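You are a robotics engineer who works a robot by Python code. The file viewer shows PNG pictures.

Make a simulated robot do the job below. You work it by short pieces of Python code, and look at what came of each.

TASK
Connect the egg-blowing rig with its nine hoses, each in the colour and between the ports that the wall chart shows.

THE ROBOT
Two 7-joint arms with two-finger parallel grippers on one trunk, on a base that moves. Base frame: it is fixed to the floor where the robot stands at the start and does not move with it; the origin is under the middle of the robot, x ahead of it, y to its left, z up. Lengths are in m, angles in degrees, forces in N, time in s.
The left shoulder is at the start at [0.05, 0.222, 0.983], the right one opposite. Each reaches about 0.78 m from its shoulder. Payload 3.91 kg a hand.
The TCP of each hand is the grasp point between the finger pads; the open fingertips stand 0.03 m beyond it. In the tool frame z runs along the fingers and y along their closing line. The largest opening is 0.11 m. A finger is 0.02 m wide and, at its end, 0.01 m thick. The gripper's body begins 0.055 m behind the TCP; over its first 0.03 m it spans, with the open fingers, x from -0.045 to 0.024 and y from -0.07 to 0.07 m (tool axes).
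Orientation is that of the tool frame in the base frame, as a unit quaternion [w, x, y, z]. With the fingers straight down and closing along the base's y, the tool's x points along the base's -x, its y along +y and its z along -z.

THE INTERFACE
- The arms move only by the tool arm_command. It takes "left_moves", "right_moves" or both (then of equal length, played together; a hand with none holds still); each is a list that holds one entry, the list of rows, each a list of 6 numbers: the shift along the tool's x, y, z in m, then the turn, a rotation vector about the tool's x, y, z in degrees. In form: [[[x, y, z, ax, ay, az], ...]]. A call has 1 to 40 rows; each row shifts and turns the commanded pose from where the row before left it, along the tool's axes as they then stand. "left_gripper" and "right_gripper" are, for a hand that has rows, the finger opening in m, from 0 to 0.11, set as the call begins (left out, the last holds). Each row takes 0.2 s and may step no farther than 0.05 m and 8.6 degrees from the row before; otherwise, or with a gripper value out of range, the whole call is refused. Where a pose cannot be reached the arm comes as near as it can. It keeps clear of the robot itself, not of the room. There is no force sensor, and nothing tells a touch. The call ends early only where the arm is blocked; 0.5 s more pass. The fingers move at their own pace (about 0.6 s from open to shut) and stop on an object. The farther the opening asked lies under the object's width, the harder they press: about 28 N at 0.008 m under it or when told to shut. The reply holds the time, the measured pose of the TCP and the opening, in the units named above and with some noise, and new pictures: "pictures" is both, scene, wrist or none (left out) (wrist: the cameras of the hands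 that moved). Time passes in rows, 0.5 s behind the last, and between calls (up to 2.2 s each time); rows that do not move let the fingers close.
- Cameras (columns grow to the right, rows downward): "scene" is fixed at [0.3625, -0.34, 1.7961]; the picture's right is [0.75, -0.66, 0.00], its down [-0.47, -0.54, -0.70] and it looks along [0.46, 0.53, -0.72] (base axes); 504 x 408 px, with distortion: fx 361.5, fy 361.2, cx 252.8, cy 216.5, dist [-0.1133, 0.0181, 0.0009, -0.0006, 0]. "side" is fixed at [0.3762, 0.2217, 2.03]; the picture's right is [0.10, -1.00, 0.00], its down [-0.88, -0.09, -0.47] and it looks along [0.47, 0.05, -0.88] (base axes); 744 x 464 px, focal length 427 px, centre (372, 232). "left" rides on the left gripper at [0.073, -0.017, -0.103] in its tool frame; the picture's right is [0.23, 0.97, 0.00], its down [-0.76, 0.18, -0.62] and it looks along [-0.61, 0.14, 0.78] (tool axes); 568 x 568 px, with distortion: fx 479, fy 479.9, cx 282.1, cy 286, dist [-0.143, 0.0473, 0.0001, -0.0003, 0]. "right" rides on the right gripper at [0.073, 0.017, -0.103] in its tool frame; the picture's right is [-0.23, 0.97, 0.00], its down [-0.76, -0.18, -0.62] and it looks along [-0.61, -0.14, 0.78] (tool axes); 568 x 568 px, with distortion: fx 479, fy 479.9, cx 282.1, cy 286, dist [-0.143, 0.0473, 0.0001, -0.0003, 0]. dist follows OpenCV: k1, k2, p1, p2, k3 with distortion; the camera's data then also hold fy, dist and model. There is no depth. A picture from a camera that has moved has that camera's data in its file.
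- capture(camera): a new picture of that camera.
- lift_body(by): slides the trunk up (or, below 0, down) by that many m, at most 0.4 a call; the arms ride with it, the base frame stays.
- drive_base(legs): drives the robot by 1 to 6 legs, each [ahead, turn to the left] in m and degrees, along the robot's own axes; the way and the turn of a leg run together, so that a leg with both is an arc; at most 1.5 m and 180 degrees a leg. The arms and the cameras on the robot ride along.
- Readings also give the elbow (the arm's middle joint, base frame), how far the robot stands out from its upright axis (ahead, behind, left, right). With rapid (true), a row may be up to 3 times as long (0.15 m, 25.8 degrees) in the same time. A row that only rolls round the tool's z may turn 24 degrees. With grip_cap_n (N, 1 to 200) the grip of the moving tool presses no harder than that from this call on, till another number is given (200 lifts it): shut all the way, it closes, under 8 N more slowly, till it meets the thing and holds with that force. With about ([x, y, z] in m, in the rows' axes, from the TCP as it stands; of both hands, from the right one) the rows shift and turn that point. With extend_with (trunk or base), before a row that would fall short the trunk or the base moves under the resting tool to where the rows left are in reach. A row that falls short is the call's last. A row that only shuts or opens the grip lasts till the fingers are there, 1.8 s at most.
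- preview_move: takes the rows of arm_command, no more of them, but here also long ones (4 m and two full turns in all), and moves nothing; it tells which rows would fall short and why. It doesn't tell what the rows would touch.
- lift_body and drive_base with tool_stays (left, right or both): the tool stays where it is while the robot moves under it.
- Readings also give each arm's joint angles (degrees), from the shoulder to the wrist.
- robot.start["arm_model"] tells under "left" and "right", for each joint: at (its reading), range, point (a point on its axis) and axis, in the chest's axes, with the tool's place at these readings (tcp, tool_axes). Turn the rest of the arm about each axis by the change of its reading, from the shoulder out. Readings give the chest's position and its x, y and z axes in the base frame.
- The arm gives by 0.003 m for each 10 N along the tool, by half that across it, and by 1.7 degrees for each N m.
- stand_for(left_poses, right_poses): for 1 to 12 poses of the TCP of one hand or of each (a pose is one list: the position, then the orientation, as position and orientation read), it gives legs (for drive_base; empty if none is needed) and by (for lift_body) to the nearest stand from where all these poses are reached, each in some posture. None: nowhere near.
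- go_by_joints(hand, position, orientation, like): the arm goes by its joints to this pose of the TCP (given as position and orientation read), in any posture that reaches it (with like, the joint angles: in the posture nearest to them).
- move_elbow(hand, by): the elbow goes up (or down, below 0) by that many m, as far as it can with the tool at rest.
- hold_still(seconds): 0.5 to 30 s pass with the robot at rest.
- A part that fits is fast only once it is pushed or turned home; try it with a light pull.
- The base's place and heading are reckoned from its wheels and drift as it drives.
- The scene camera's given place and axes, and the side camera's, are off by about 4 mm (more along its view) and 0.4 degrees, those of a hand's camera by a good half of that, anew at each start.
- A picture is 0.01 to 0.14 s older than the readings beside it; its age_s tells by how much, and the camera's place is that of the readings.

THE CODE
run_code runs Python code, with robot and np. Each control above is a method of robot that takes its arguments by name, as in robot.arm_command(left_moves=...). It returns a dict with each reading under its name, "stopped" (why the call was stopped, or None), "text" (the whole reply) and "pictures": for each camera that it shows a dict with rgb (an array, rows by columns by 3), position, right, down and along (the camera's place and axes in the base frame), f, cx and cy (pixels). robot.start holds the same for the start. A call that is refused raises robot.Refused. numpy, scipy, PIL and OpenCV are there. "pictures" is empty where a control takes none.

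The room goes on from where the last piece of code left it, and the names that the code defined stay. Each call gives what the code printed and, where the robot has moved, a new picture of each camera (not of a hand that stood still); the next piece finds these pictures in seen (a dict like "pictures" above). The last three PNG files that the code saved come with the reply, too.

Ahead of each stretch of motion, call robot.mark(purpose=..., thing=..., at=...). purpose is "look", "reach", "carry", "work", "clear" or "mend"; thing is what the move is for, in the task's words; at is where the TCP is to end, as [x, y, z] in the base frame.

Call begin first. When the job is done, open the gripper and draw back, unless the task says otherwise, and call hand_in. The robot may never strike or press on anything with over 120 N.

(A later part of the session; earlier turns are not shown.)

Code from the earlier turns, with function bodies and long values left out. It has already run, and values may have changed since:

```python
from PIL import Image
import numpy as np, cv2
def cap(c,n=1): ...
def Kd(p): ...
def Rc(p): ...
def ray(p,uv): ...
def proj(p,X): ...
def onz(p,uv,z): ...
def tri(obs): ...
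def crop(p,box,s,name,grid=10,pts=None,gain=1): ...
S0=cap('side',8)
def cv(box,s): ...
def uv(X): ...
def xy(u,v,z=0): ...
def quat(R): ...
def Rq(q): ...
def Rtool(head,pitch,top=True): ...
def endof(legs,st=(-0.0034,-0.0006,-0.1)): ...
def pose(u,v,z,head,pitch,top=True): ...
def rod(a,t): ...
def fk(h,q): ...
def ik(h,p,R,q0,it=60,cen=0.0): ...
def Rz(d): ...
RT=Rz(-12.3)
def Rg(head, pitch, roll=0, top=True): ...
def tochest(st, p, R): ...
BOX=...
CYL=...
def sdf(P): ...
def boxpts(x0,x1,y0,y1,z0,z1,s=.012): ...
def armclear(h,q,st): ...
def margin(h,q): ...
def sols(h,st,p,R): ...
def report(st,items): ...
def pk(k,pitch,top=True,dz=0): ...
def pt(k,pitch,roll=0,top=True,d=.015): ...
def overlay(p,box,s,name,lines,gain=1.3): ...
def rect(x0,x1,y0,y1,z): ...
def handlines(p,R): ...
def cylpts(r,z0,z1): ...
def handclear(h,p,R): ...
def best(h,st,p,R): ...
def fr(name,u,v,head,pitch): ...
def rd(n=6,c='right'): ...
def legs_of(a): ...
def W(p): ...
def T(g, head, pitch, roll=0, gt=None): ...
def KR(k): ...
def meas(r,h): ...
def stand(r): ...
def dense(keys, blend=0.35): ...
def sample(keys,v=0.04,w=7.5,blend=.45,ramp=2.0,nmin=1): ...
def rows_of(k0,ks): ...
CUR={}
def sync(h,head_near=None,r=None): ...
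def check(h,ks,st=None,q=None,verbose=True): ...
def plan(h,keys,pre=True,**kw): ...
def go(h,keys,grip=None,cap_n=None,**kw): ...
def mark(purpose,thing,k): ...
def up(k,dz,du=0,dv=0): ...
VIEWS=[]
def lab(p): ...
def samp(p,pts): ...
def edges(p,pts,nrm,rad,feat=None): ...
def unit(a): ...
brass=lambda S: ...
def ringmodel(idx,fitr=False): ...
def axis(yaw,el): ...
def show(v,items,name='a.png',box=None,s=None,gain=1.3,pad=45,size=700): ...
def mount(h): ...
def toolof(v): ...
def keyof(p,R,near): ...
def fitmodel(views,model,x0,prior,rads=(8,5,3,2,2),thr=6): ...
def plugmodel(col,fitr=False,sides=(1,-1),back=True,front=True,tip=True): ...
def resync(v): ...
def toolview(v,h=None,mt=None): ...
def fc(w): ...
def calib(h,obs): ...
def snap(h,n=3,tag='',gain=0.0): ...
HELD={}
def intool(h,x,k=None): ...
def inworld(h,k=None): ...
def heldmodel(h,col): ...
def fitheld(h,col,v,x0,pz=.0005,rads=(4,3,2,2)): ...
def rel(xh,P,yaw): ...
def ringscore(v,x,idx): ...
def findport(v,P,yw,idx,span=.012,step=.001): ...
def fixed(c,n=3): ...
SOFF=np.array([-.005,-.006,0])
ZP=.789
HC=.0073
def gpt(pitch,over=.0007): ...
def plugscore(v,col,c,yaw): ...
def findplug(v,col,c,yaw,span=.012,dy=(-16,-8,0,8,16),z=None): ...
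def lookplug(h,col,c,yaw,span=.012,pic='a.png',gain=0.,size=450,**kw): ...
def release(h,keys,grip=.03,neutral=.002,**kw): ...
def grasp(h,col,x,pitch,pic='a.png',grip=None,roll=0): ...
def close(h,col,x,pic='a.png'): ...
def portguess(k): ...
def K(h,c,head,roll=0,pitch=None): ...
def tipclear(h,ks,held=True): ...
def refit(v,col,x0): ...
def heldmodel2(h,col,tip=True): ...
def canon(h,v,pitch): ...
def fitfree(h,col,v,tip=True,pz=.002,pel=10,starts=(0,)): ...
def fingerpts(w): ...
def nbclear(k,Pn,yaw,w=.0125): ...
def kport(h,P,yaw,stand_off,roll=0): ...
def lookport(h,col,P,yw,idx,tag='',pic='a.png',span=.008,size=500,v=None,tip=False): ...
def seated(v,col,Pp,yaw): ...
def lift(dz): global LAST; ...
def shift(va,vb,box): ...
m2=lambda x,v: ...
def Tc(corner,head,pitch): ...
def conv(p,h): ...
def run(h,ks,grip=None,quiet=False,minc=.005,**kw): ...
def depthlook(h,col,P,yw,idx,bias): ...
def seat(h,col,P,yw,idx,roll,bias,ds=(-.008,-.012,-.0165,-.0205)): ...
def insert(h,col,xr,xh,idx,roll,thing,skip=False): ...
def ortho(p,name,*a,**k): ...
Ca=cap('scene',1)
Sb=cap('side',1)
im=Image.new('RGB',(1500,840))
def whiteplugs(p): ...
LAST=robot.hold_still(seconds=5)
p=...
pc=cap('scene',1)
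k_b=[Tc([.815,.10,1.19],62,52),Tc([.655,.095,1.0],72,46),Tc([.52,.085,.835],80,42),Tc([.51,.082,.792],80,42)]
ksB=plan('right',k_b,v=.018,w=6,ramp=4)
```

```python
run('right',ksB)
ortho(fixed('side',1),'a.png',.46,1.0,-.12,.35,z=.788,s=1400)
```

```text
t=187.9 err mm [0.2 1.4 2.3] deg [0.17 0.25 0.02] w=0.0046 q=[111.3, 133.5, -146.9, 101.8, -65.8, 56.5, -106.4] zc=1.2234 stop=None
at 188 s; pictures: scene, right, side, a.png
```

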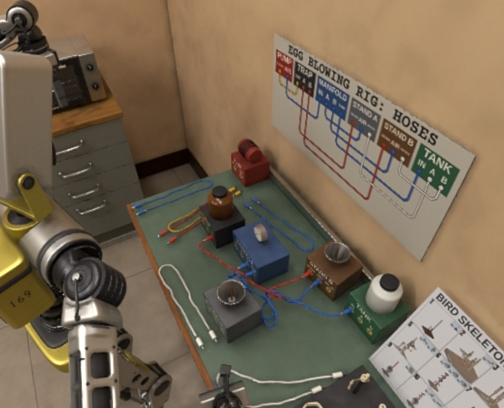

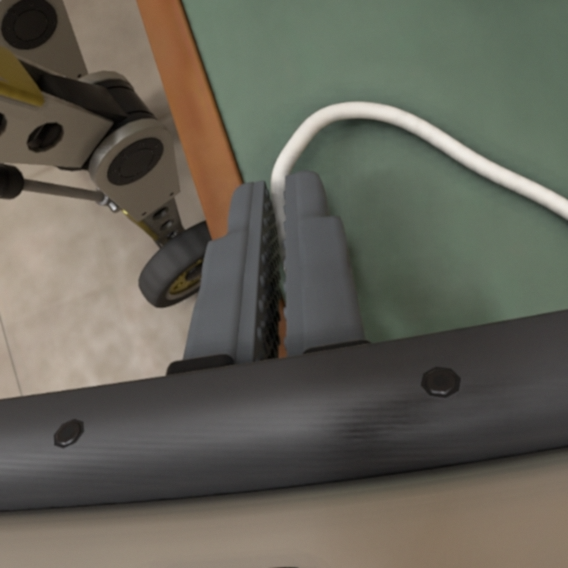

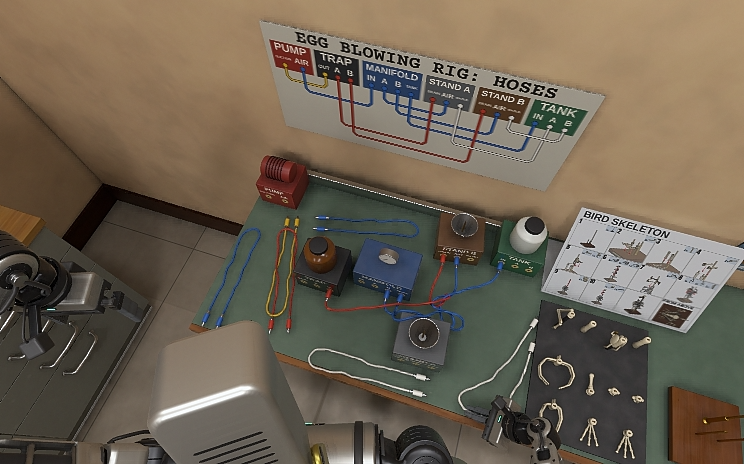

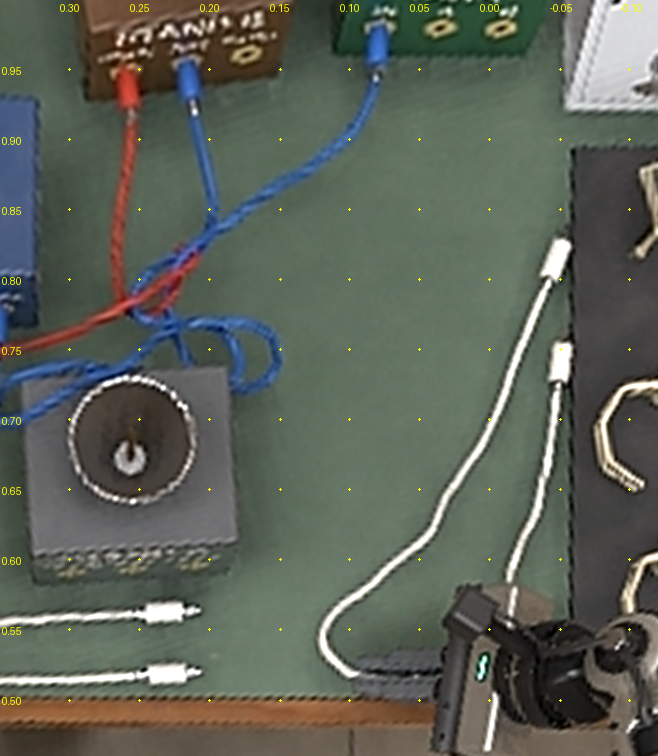

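```python
ks=plan('right',[Tc([.50,.135,.787],80,42)],v=.012)
run('right',ks)
S=fixed('side',2); ortho(S,'a.png',.46,.95,-.2,.25,z=.788,s=1500)
d=np.abs(S['rgb'].astype(int)-S0['rgb'].astype(int)).max(-1); crop(np.dstack([np.clip(d*3,0,255)]*3).astype(np.uint8),(520,290,660,400),4,'b.png',grid=20)
```

```text
rows 7 hand (np.float64(0.047), 'table:body', 6) arm 0.124 margin 1 bad [4, 5, 6] q [ 119.  146. -146.  111.  -83.   64.  -95.]
preview: right hand would fall short: row 6 (row 6: joint 2, 3 at its end (1 is at the shoulder); short by 0.007 m and 0.0 degrees; another posture of the arm reaches the last pose; with extend_with the robot looks for a place from which the rows are in reach)
t=189.6 err mm [ 2.2 -8.3  2.5] deg [0.22 0.15 0.09] w=0.0046 q=[121.1, 146.8, -146.8, 109.2, -83.7, 64.6, -96.3] zc=1.2239 stop=None
at 190 s; pictures: scene, right, side, a.png, b.png
```

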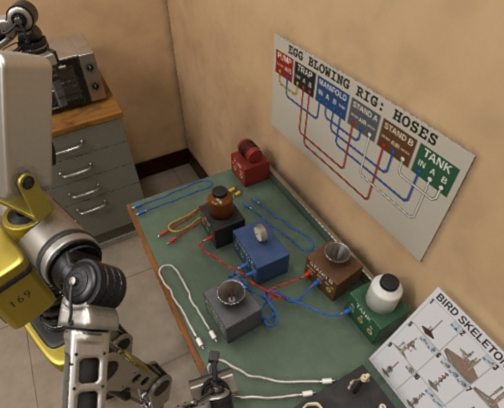

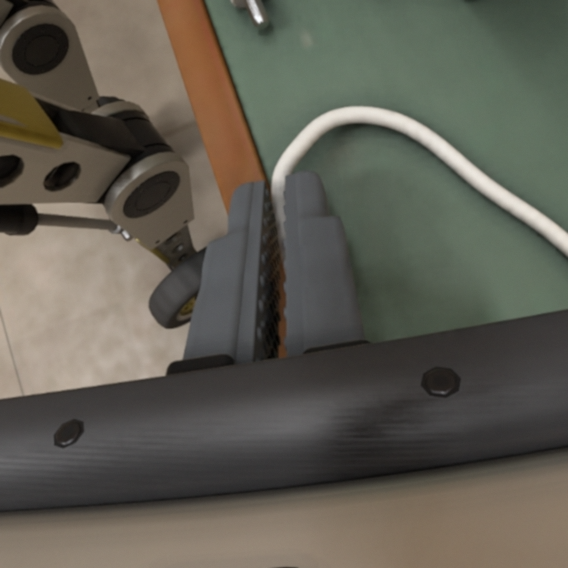

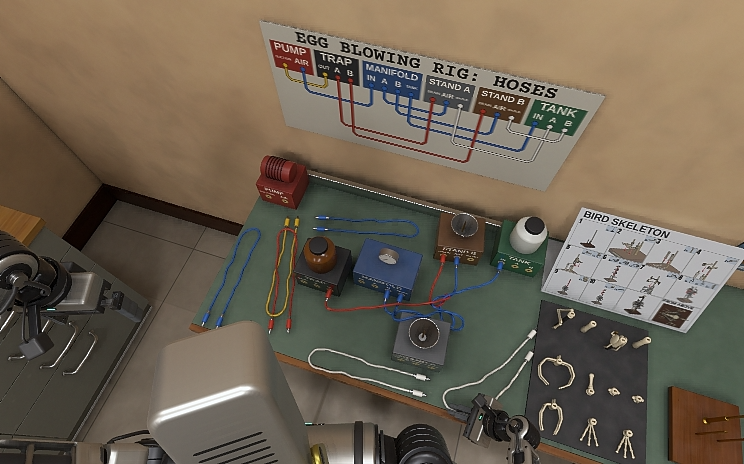

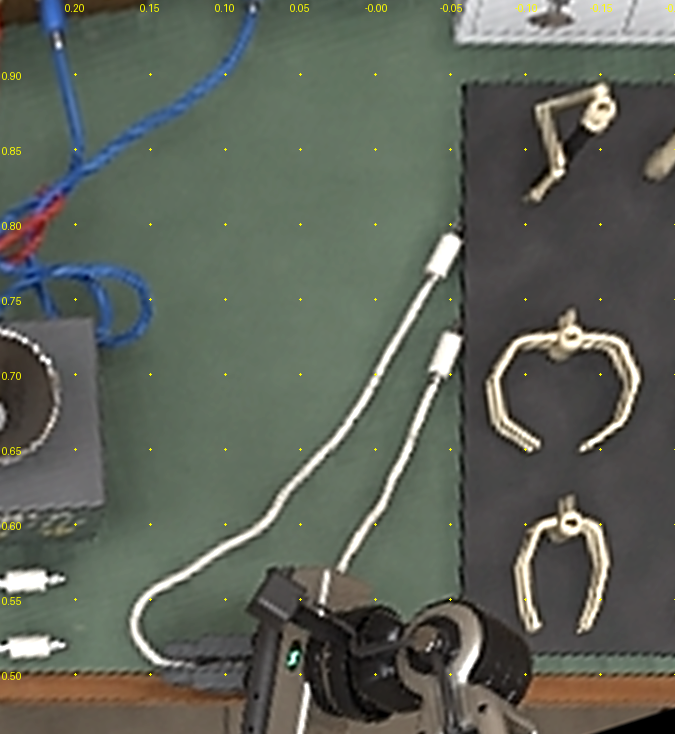

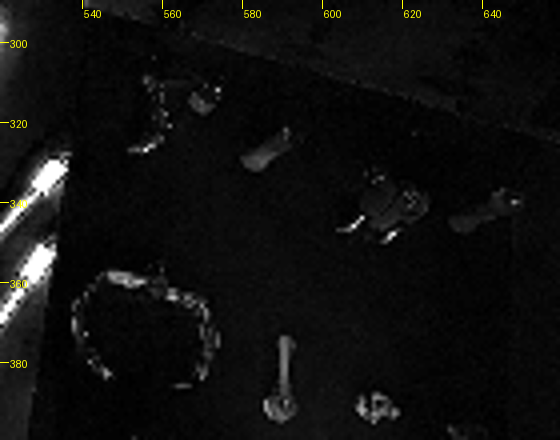

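```python
sync('right'); snap('right',1,gain=.5)
c=np.array([.780,-.046,ZP])+SOFF; k0=CUR['right'].copy()
pre=Tc(c-axis(-28,0)*.015+[0,.003,.04],-28,40)
ks=np.vstack([k0,k0,sample([k0,up(k0,.04,0,-.02),np.r_[.64,.04,.92,30,40,0],pre],v=.03,w=7)]); check('right',ks)
tx=robot.preview_move(right_moves=[rows_of(CUR['right'],ks)])['text']; print(tx); assert tx.startswith('every')
mark('reach','white hose plug for STAND B WATER',T(c,-28,40))
run('right',ks,grip=.024)
x=lookplug('right','w',c,-28,gain=.8,size=600)
```

```text
rows 21 hand (np.float64(0.05), 'table:body', 0) arm 0.130 margin 1 bad [0, 1] q [  3.  90. -48.  97.  21. -38. -74.]
every row is in reach
t=194.6 err mm [ 1.3 -0.2  2.8] deg [-0.27 -0.33 -0.11] w=0.0238 q=[102.8, 90.5, -147.8, 97.5, -159.1, 38.7, 105.2] zc=1.2256 stop=None
plug [  0.7655  -0.0468   0.7896 -34.7268] r 6.23 (0.19, 46, 52) above corner -41.8 err [ 1.9 -0.   2.8 -0.1  0.5 -0.2]
at 195 s; pictures: scene, right, side, a.png
```

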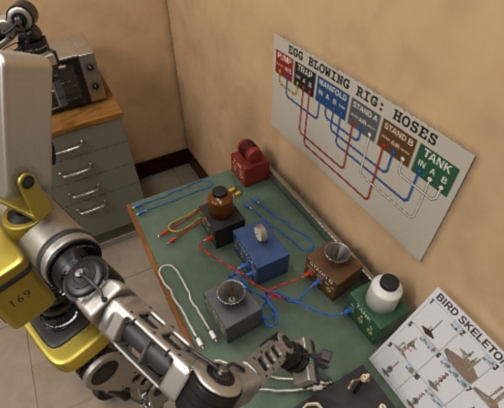

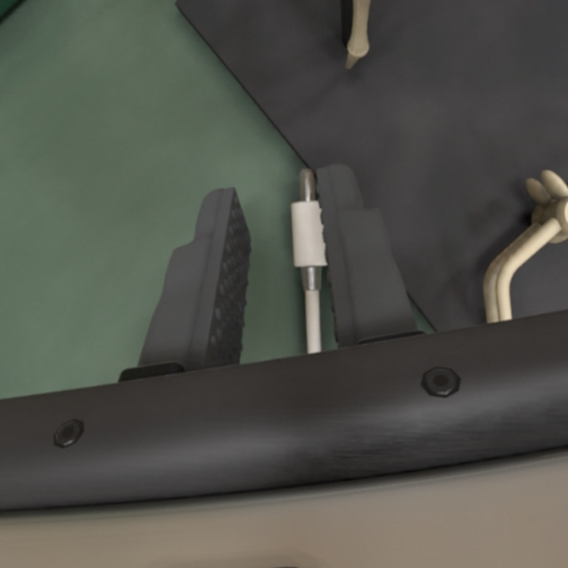

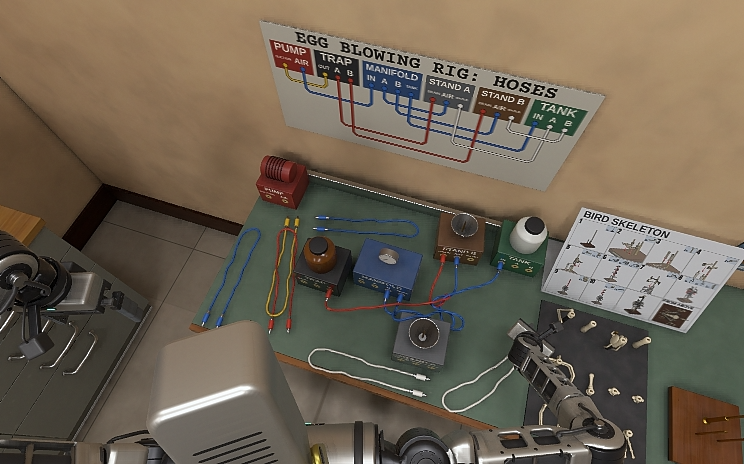

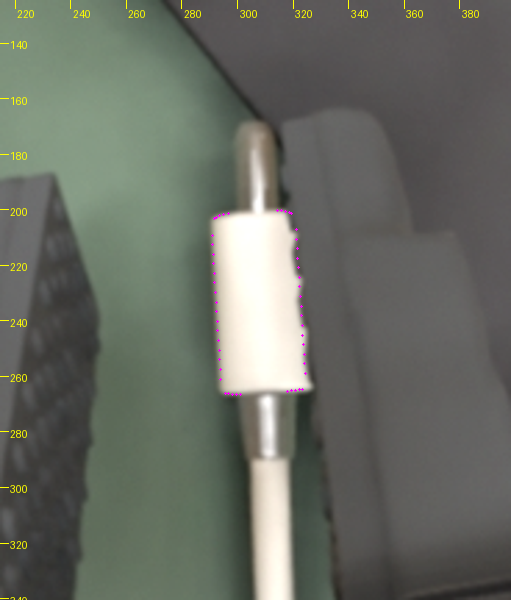

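```python
v=VIEWS[-1]
print([onz(v,p,.786) for p in ((178,3),(290,143),(435,330))],[onz(v,(488,290),z) for z in(.79,.81)])
xh,e,m=fitheld('right','w',v,np.r_[x[:5]],.002,rads=(4,3,2)); print(xh,e)
BOX['mat']=(.70,-.264,.19,.2,0,.784); CYL['rib']=(.69,-.135,.058,.815)
g=T(xh[:3]+np.array([.0005,.0007,0]),xh[3],40); print(tipclear('right',[g],False),robot.preview_move(right_moves=[rows_of(CUR['right'],[up(g,.012),g])])['text'])
```

```text
[array([ 0.8891, -0.0677,  0.786 ]), array([ 0.8014, -0.0652,  0.786 ]), array([ 0.7028, -0.0632,  0.786 ])] [array([ 0.703 , -0.0891,  0.79  ]), array([ 0.7062, -0.0846,  0.81  ])]
[  0.7652  -0.0472   0.789  -35.4128   0.0096] (0.05, 29, 32)
fingers/plug (0.005, 'mat', 0)
0.005 every row is in reach
at 195 s; pictures: scene, side
```

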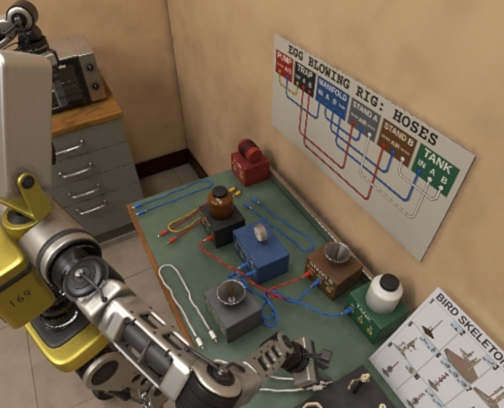

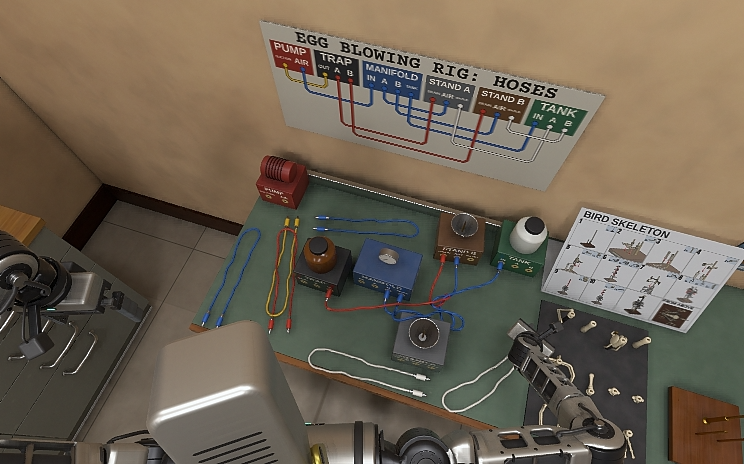

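```python
def grasp2(h,col,x,pitch,grip=.021,pic=None,g=None):
    g=T(x[:3],x[3],pitch) if g is None else g; ks=sample([CUR[h],up(g,.014),g],v=.016,w=4,blend=.3); run(h,ks,grip=grip)
    for i in range(2):
        v=snap(h); xh,e,m=fitheld(h,col,v,np.r_[x[:4],0],.002,rads=(9,6,3,2)); hc=xh[2]-(CUR[h][:3]+KR(CUR[h])@[-.01,0,.03])[2]; print('plug',xh,e,'above corner %.1f'%(hc*1e3))
        if hc>.0055 or i: break
        run(h,[up(CUR[h],hc-HC)])
    close(h,col,xh,pic)
grasp2('right','w',xh,40,pic='a.png',g=g)
P,yw=portguess('B_water'); ROLL=0; k=kport('right',P,yw,.014,ROLL)
ks=plan('right',[K('right',[.76,-.02,.85],-25),K('right',[.79,.10,.90],0),up(k,.045,-.012),k],v=.025,w=6)
print(tipclear('right',ks[2:]))
```

```text
t=196.2 err mm [1.7 1.1 7.6] deg [-0.75 -0.58  0.17] w=0.0203 q=[82.1, 79.0, -138.2, 90.0, -162.6, 40.1, 125.9] zc=1.2244 stop=None
plug [  0.7619  -0.0469   0.7827 -35.5885   0.0669] (0.1, 32, 32) above corner 1.7
t=196.9 err mm [ 1.9  1.4 12.9] deg [-1.44 -0.85  0.15] w=0.0207 q=[81.4, 78.5, -138.0, 89.7, -163.3, 40.7, 126.8] zc=1.2241 stop=None
plug [  0.7601  -0.0476   0.7886 -35.539    0.0028] (0.04, 21, 32) above corner 13.2
t=197.4 err mm [ 1.2 -2.7 13.9] deg [-1.74 -1.42 -0.03] w=0.0122 q=[81.0, 78.6, -137.9, 89.6, -164.3, 40.9, 127.8] zc=1.2239 stop=None
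held (array([-0.0012,  0.0019,  0.0201]), array([0.7661, 0.0023, 0.6428])) (0.15, 21, 32) [-1.9 -1.   0.  -0.1 -0. ]
rows 16 hand (np.float64(0.039), 'ribcyl:body', 0) arm 0.075 margin 2 bad [] q [  55.   62.  -86.   76. -139.   29.   58.]
preview: every row is in reach
fingers/plug (0.015, 'B', 13)
0.015
at 197 s; pictures: scene, right, left, side, a.png
```

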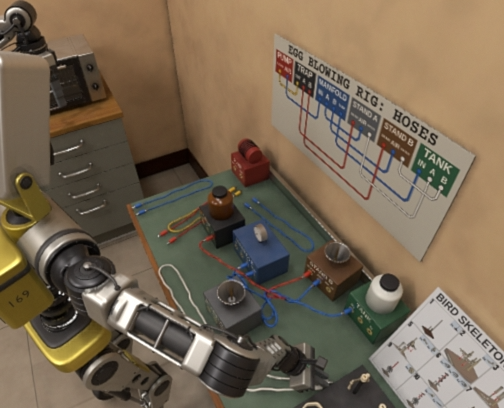

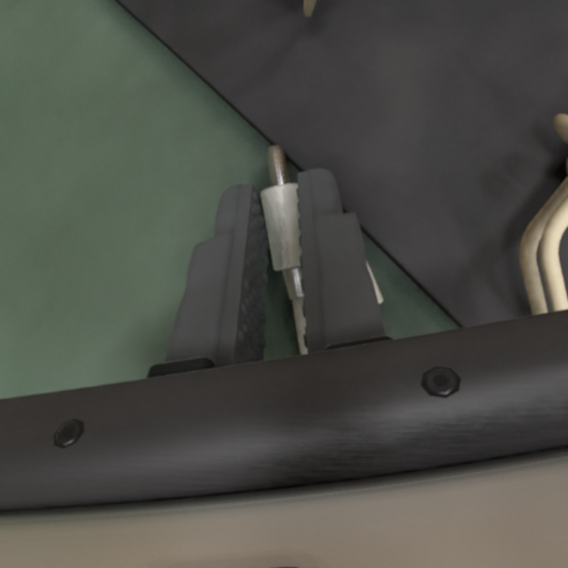

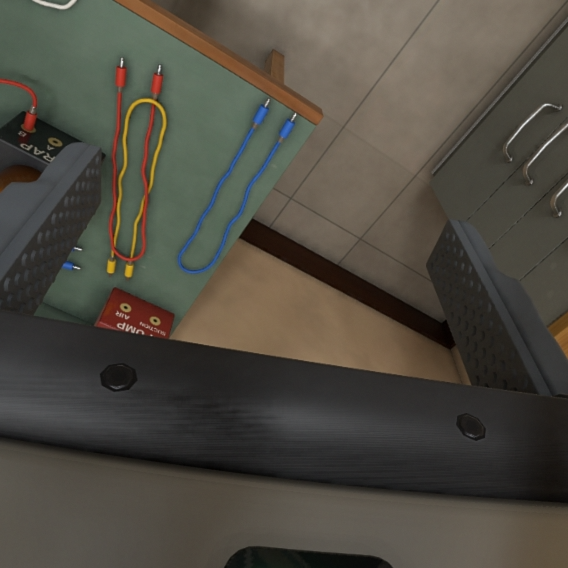

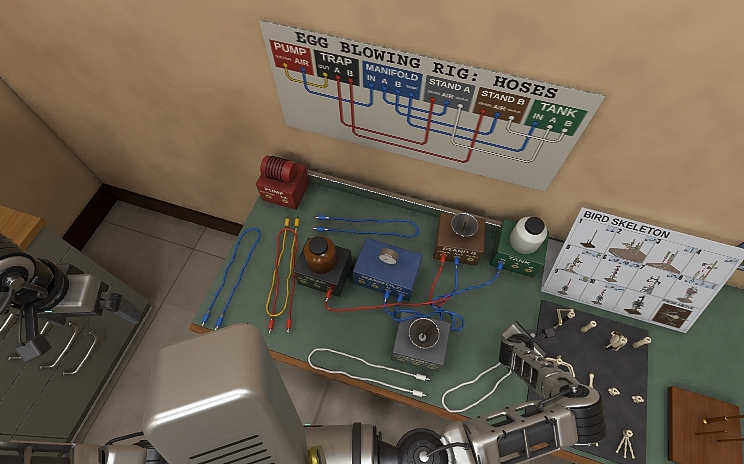

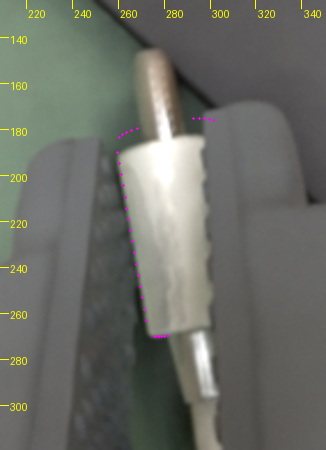

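```python
mark('mend','white hose plug, into the clear for a deeper grip',np.r_[.77,.05,.81])
k0=up(CUR['right'],.0150)
go('right',[k0],v=.006)
snap('right',1,gain=.6)
k0=CUR['right'].copy(); print('corner',k0[:3]+KR(k0)@[-.01,0,.03])
cz=.7895
ks=plan('right',[Tc([.762,-.02,cz+.003],-30,40),Tc([.775,.05,cz],-12,40)],v=.015,w=4,pre=False)
run('right',ks)
v=snap('right',gain=.5); print(LAST['right_gripper_width'])
```

```text
t=198.7 err mm [-0.7  0.4 -0.2] deg [-0.13  0.25 -0.06] w=0.0121 q=[78.5, 81.7, -132.0, 91.7, -161.0, 40.7, 121.5] zc=1.221 stop=None
corner [ 0.7606 -0.0432  0.7902]
rows 9 hand (np.float64(0.045), 'ribcyl:body', 0) arm 0.085 margin 1 bad [2, 3, 4, 5] q [ -17.   68.  -14.   97. -162.   41.   73.]
t=201.4 err mm [-0.5  1.   0.1] deg [ 0.12 -0.2   0.01] w=0.0121 q=[-12.4, 72.6, -23.6, 97.9, -163.9, 39.8, 81.6] zc=1.2206 stop=None
0.0121
at 201 s; pictures: scene, right, left, side
```

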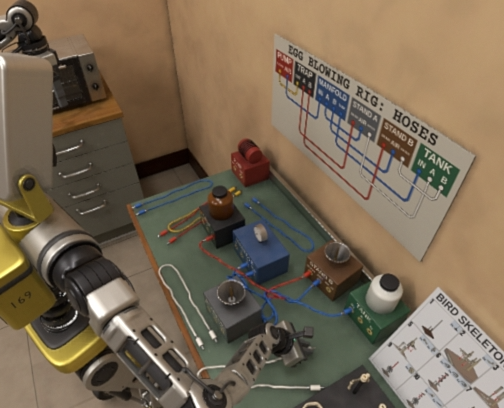

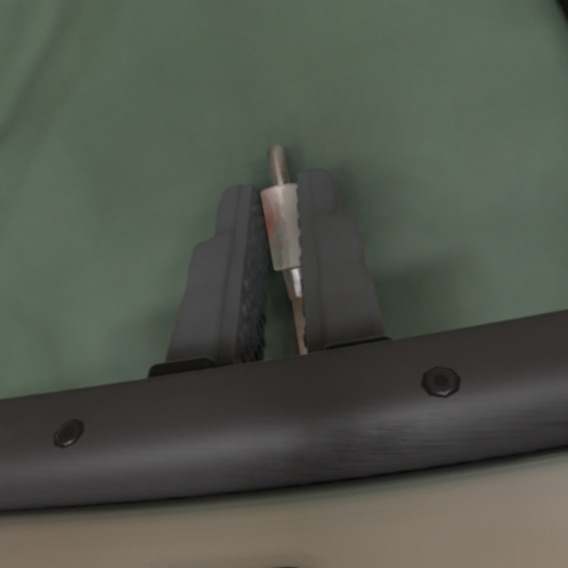

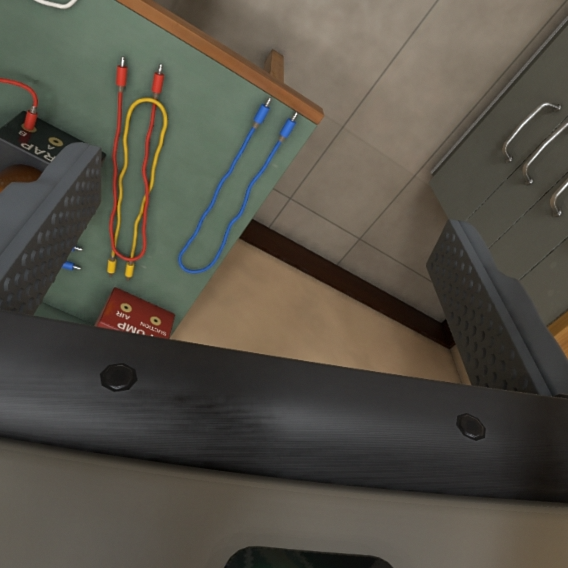

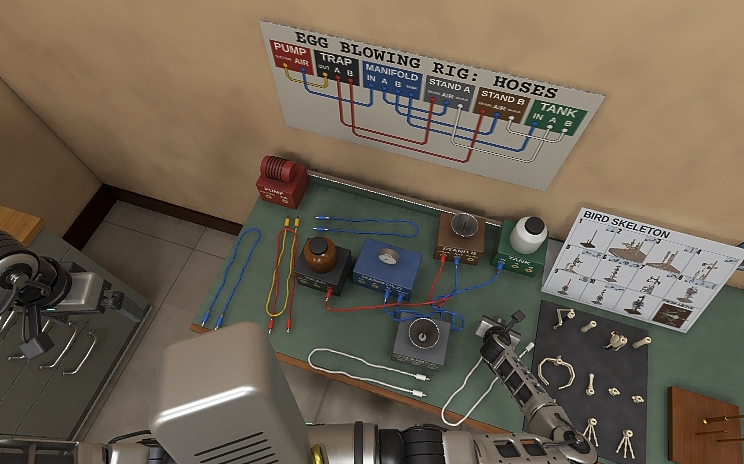

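```python
import inspect, time
ps=fixed('side'); ortho(ps,'a.png',u0=.40,u1=1.12,v0=-.2,v1=.96,s=1200)
v=snap('right'); crop(v,(0,0,568,568),1.5,'b.png',grid=40,gain=1.3)
pc=fixed('scene'); crop(pc,(0,0,504,408),2,'c.png',grid=40)
print(CUR, v['err'], HELD)
```

```text
{'right': array([  0.7638,   0.0531,   0.8191, -12.011 ,  40.0892,   0.0839]), 'left': array([  0.3902,   0.7798,   1.3767, 199.2954,   0.    ,   0.    ])} [ 0.0002  0.0007  0.0002 -0.011   0.0892  0.0839] {'right': (array([-0.0012,  0.0019,  0.0201]), array([0.7661, 0.0023, 0.6428]))}
at 201 s; pictures: a.png, b.png, c.png
```

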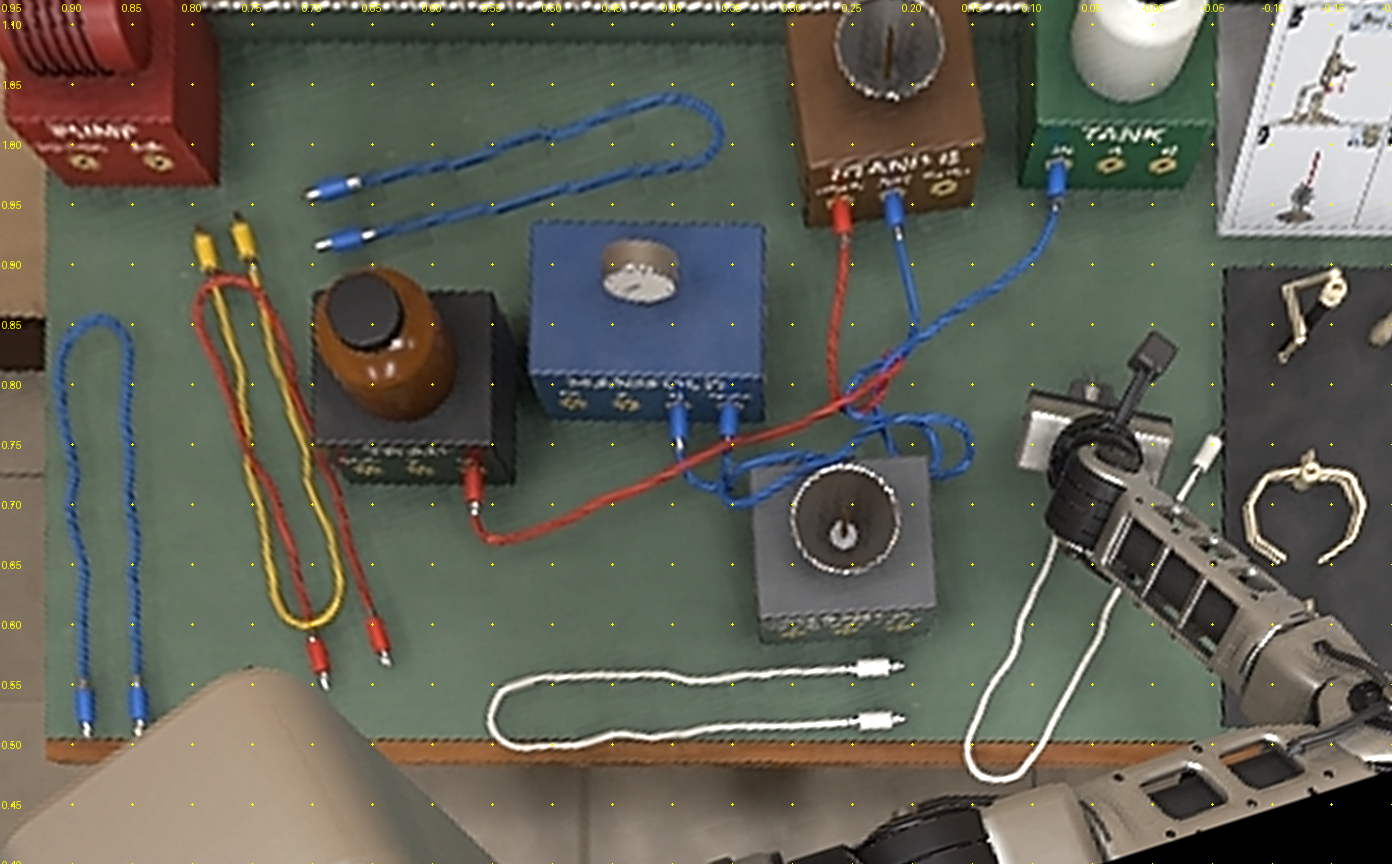

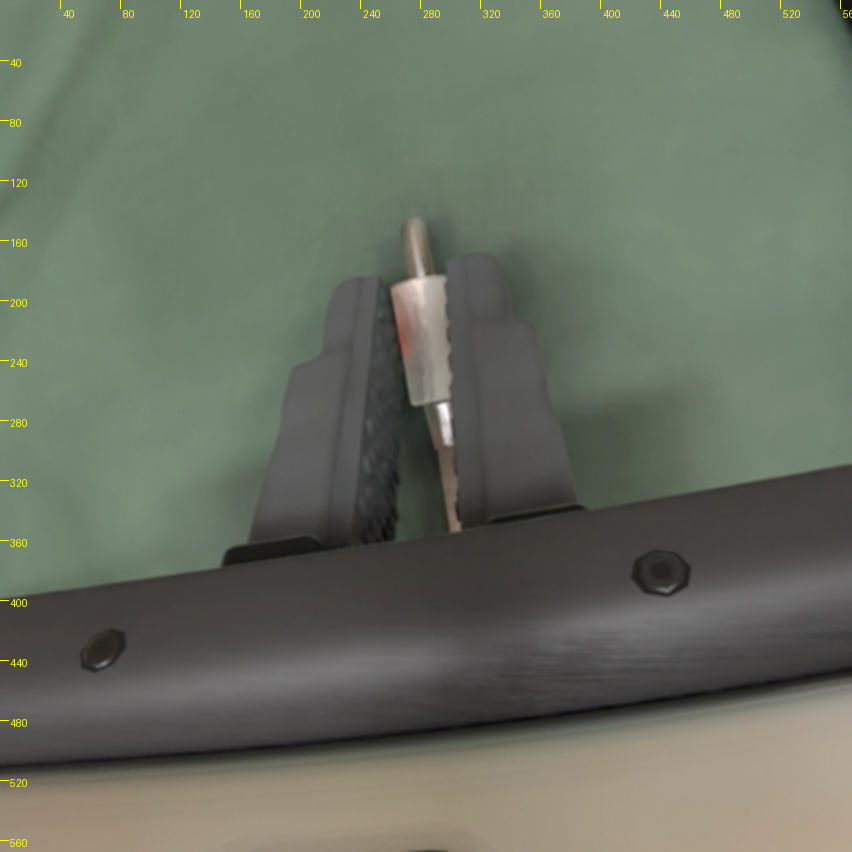

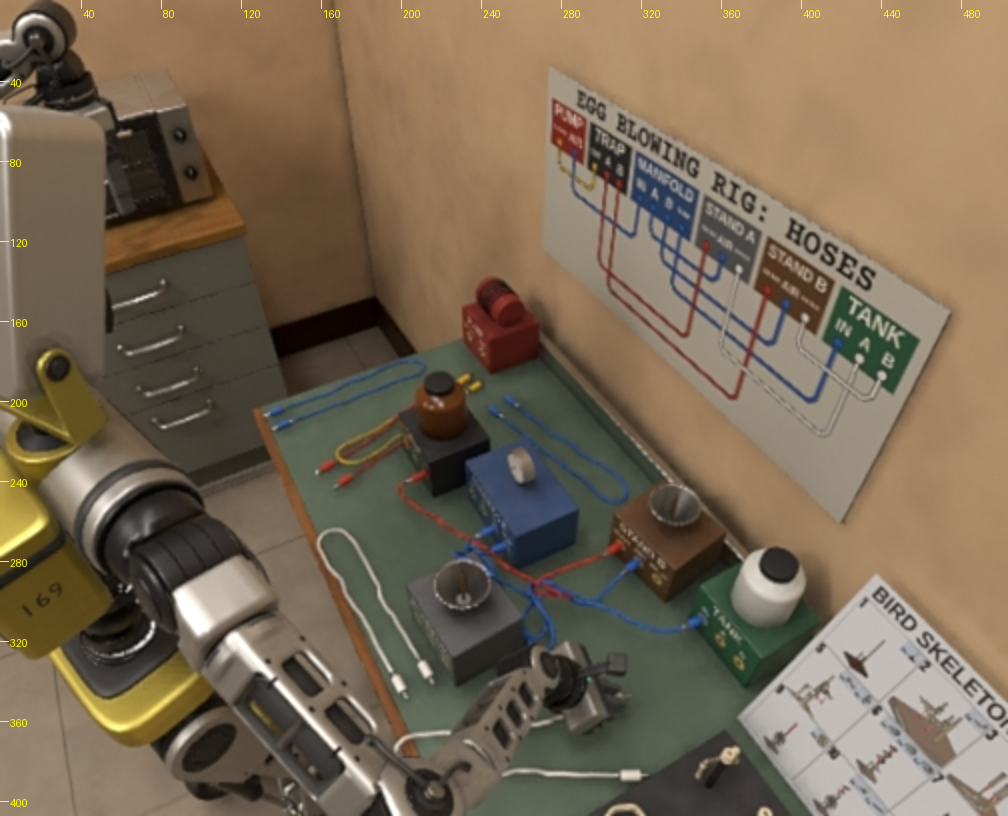

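```python
h='right'
robot.mark(purpose='mend',thing='white hose plug (deeper grip)',at=[float(x) for x in RT@(CUR[h][:3]+[-.004,0,-.007])])
run(h,[CUR[h]],grip=.021)
x=lookplug(h,'w',[.787,.048],-12,span=.012,dy=(-10,0,10),pic='a.png')
g=T(x[:3],x[3],40); print(g, CUR[h])
```

```text
t=202.1 err mm [-0.8  0.4 -0.2] deg [ 0.05 -0.1   0.02] w=0.0209 q=[-12.4, 72.6, -23.6, 97.9, -164.0, 39.9, 81.6] zc=1.2206 stop=None
plug [  0.777    0.0495   0.7893 -13.2613] r 7.00 (0.07, 52, 52) above corner -0.3 err [ 0.   0.8  0.1 -0.   0.1  0.1]
[  0.7605   0.0534   0.8108 -13.2613  40.       0.    ] [  0.7638   0.0531   0.8191 -12.011   40.0892   0.0839]
at 202 s; pictures: scene, right, side, a.png
```

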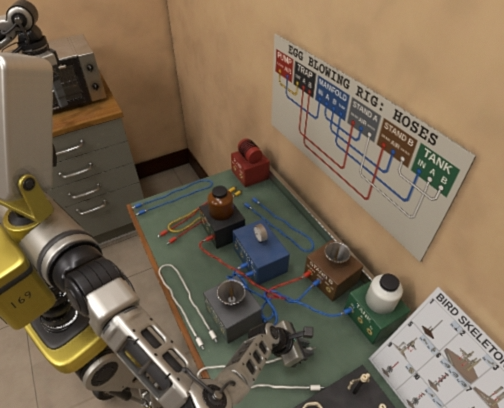

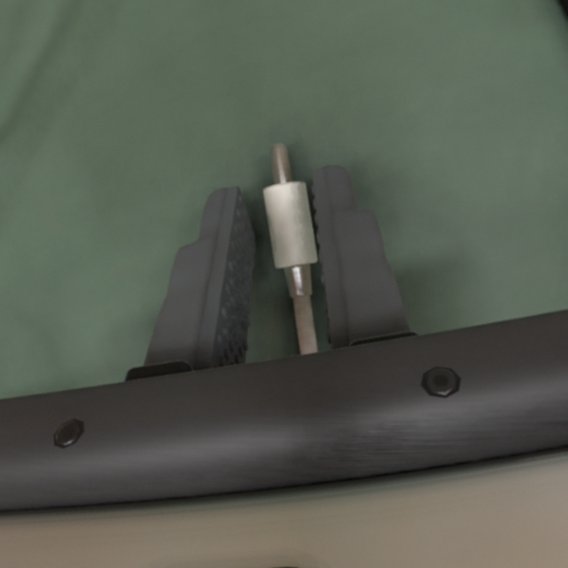

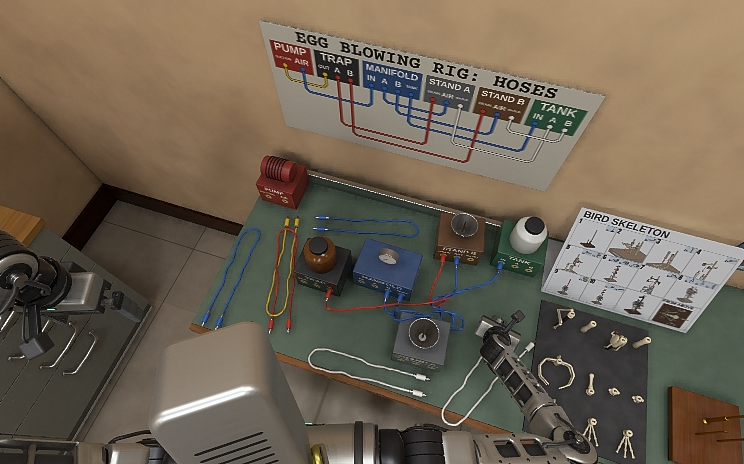

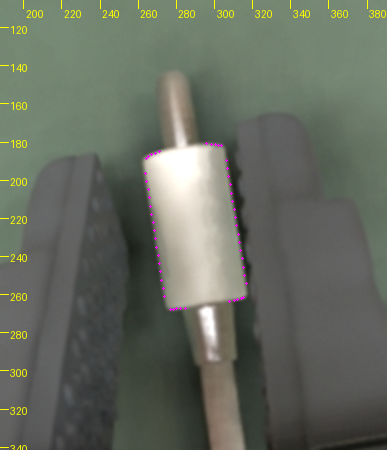

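```python
g=T(x[:3],x[3],40); g[2]+=.0008
ks=plan(h,[g],v=.008,w=3,ramp=1)
r=run(h,ks)
x=lookplug(h,'w',x[:3],x[3],span=.004,dy=(0,),pic='a.png',z=x[2])
```

```text
rows 3 hand (np.float64(0.044), 'table:body', 2) arm 0.077 margin 1 bad [] q [ -19.   62.   -9.   97. -163.   44.   68.]
preview: every row is in reach
t=203.0 err mm [ 0.2 -0.8 -1.5] deg [-0.14  0.19 -0.06] w=0.0209 q=[-15.7, 66.7, -16.7, 96.8, -164.3, 42.0, 75.7] zc=1.2229 stop=None
plug [  0.777    0.0505   0.7899 -13.0781] r 7.04 (0.1, 50, 52) above corner 7.7 err [-0.1 -0.8 -0.8 -0.1 -0.1 -0.2]
at 203 s; pictures: scene, right, side, a.png
```

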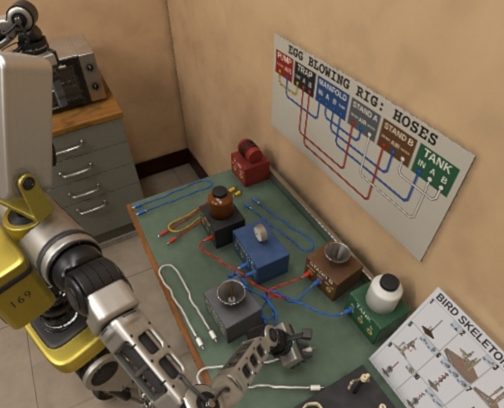

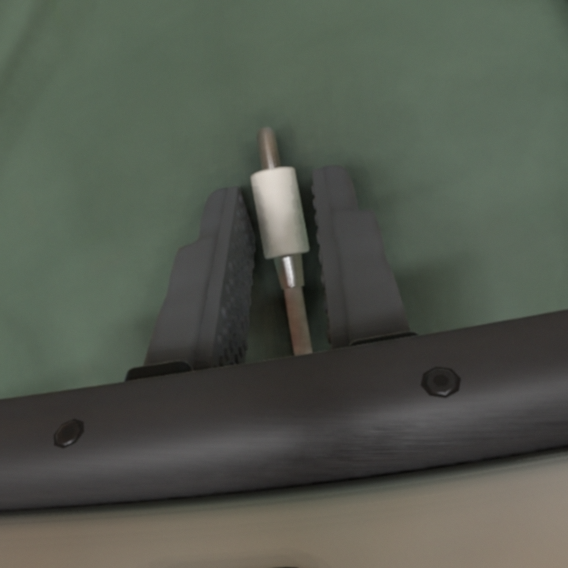

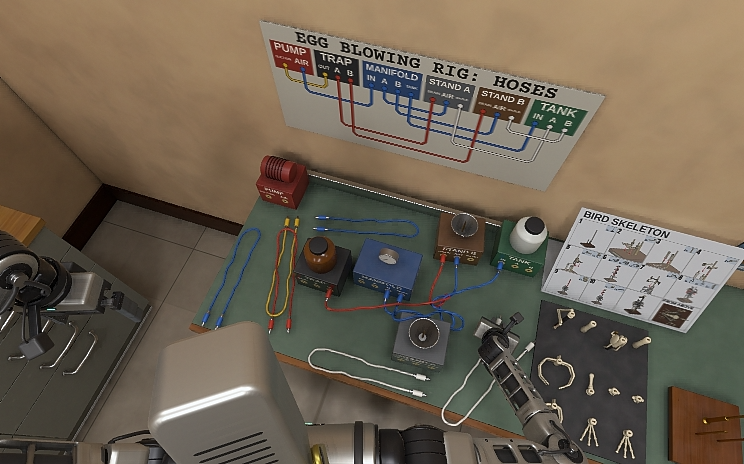

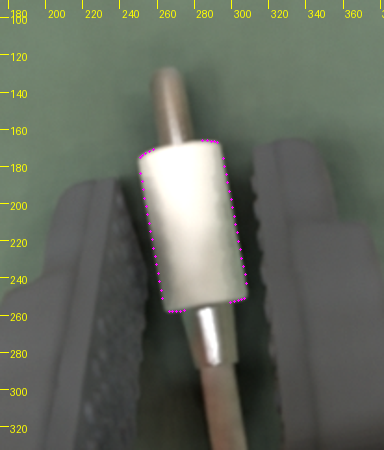

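```python
close(h,'w',x,'a.png')
P,yw=portguess('B_water'); kp=kport(h,P,yw,.014,0); print(kp)
k1=K(h,[.80,.062,.83],-10); k2=K(h,[.865,.135,.875],2); k3=up(kp,.03,-.002,-.002)
ks=plan(h,[k1,k2,k3,kp],v=.03,w=5); tipclear(h,ks)
for k in (k1,k2,k3,kp): print(best(h,stand(LAST),k[:3],KR(k)))
```

```text
t=203.6 err mm [ 0.  -0.9 -1.7] deg [-0.25  0.19 -0.1 ] w=0.012 q=[-15.6, 66.8, -16.8, 96.8, -164.3, 42.1, 75.7] zc=1.2228 stop=None
held (array([-0.0011,  0.0002,  0.0272]), array([ 0.7661, -0.0153,  0.6426])) (0.21, 32, 32) [-0.1 -0.2  0.2  0.9 -0. ]
[ 0.8822  0.1648  0.845   6.4255 39.9894  0.    ]
rows 10 hand (np.float64(0.051), 'table:body', 0) arm 0.073 margin 1 bad [] q [  24.   55.  -37.   79. -143.   42.   36.]
preview: every row is in reach
fingers/plug (0.015, 'B', 8)
(np.float64(5.027413527872028), array([  18.1106,   81.4351,  -56.3412,   99.4398, -158.9726,   38.5317,   87.0125]))
(np.float64(22.56164640190454), array([  38.1069,   73.7582,  -61.8253,   94.2777, -141.4384,   41.2383,   58.8633]))
(np.float64(25.89172408243499), array([  65.5231,   66.8322,  -96.2847,   83.8801, -138.1083,   31.8101,   62.1579]))
(np.float64(23.086981034564133), array([  40.2609,   61.6013,  -64.3051,   78.8778, -140.913 ,   35.1843,   50.0827]))
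at 204 s; pictures: scene, right, side, a.png
```

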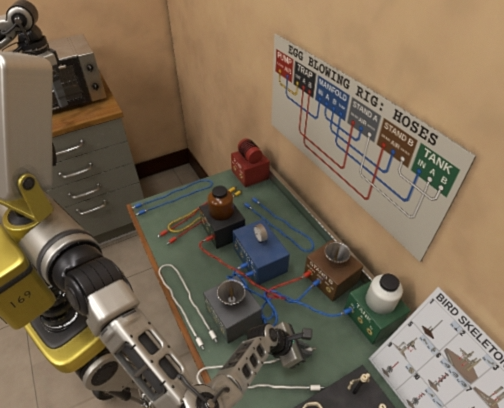

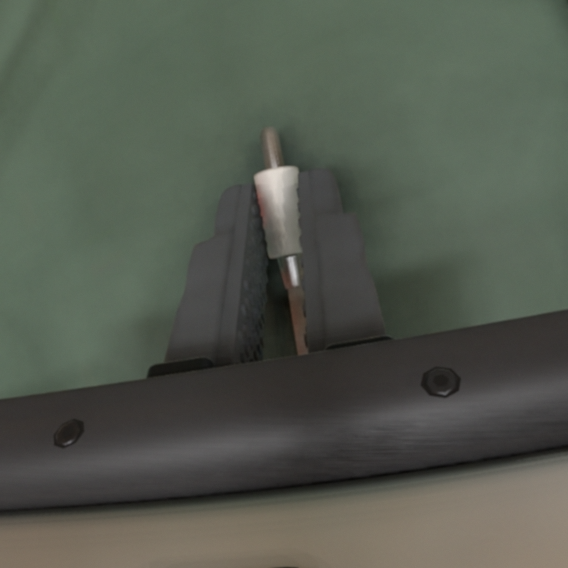

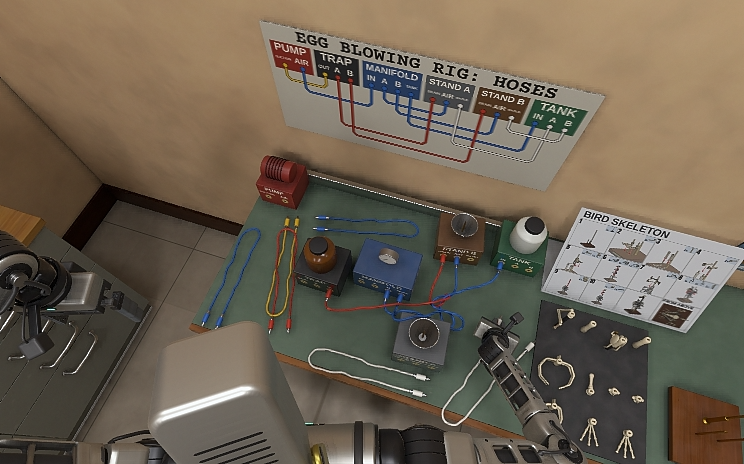

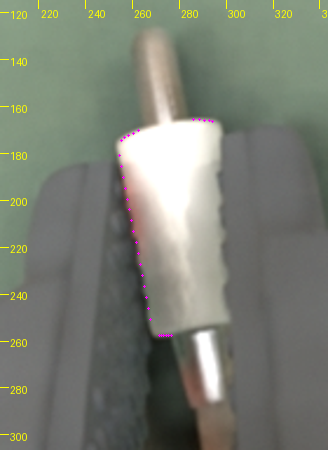

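```python
mark('carry','white hose plug to Stand B WATER',kp)
r=run(h,ks)
v=snap(h,gain=.7); print(v['err'])
xr,xh=lookport(h,'w',P,yw,[0,1,2],tip=True)
```

```text
t=206.1 err mm [-2.3 -2.5 -1.2] deg [0.34 0.24 0.15] w=0.012 q=[21.4, 52.5, -31.4, 78.7, -143.1, 43.4, 31.8] zc=1.2229 stop=None
[-0.0017 -0.0028 -0.0014  0.1227 -0.2106  0.4081]
  free fit [-0.3 -0.2  1.6 -1.1  7.3] (0.27, 40, 41)
port [0.9393 0.1715 0.8244 7.2663] (0.07, 86, 120) plug moved [ 0.   0.1  0.  -0.   0. ] (0.27, 35, 41) tip rel [-15.88  -1.35  -1.92] yaw/el rel 0.1 -0.1 err [-0.5 -0.9 -0.4]
at 206 s; pictures: scene, right, side, a.png
```

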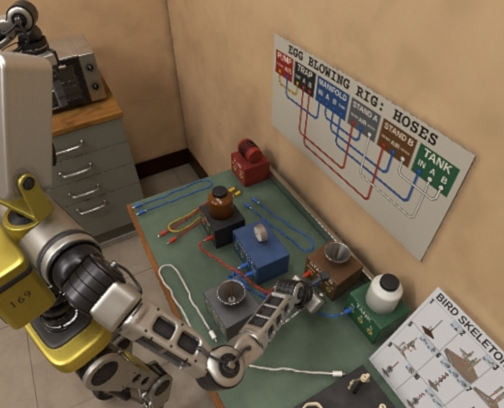

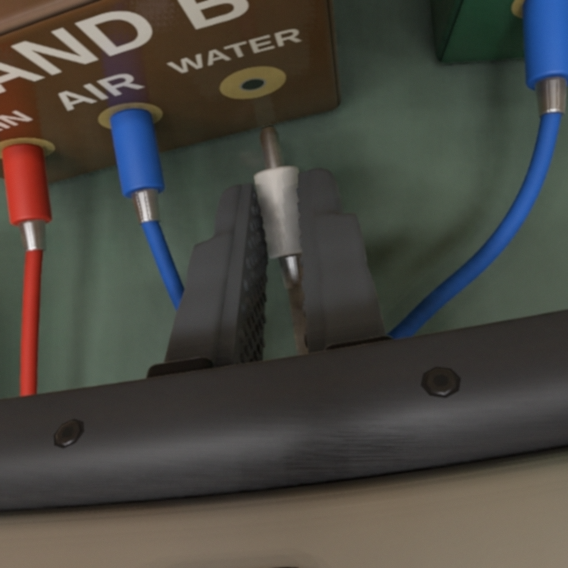

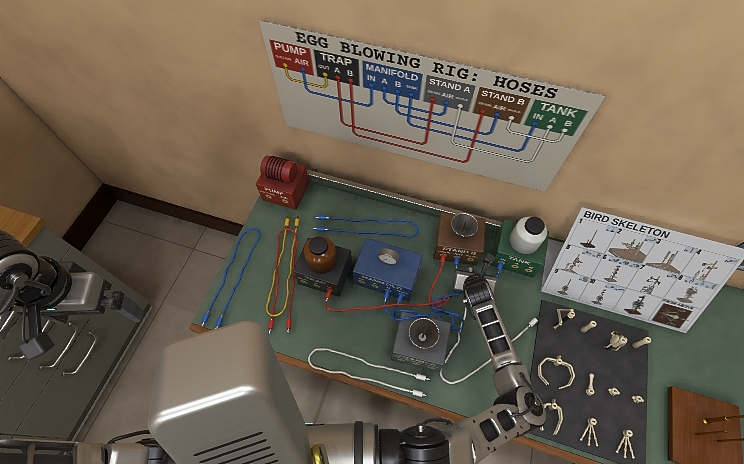

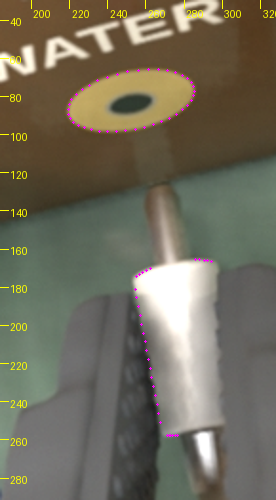

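```python
ok=insert(h,'w',xr,xh,[0,1,2],0,'white hose plug into Stand B WATER')
```

```text
free fit [-0.1 -0.1  0.3 -0.3  1.1] (0.19, 32, 32)
port [0.9401 0.17   0.8241 7.0269] (0.18, 91, 120) plug moved [ 0.  -0.1  0.  -0.2  0. ] (0.23, 32, 32) tip rel [-2.63  1.43  0.84] yaw/el rel 0.1 0.0 err [-1.3  0.4  0.9]
  free fit [-0.1 -0.1  0.3 -0.4  1. ] (0.21, 32, 32)
port [0.9398 0.17   0.8237 7.039 ] (0.2, 91, 120) plug moved [ 0.  -0.   0.  -0.2  0. ] (0.24, 32, 32) tip rel [-1.7  -0.2   1.05] yaw/el rel 0.0 0.0 err [-0.4  0.3  0.9]
  free fit [-0.1 -0.1  0.3 -0.2  1.1] (0.22, 32, 32)
port [0.944  0.1715 0.8243 7.008 ] (0.21, 83, 120) plug moved [ 0.  -0.   0.  -0.1  0. ] (0.24, 32, 32) tip rel [ 0.16 -1.04  0.02] yaw/el rel 0.2 0.0 err [-5.1 -0.6 -0.3]
NOT IN
at 209 s; pictures: scene, right, side, a.png
```

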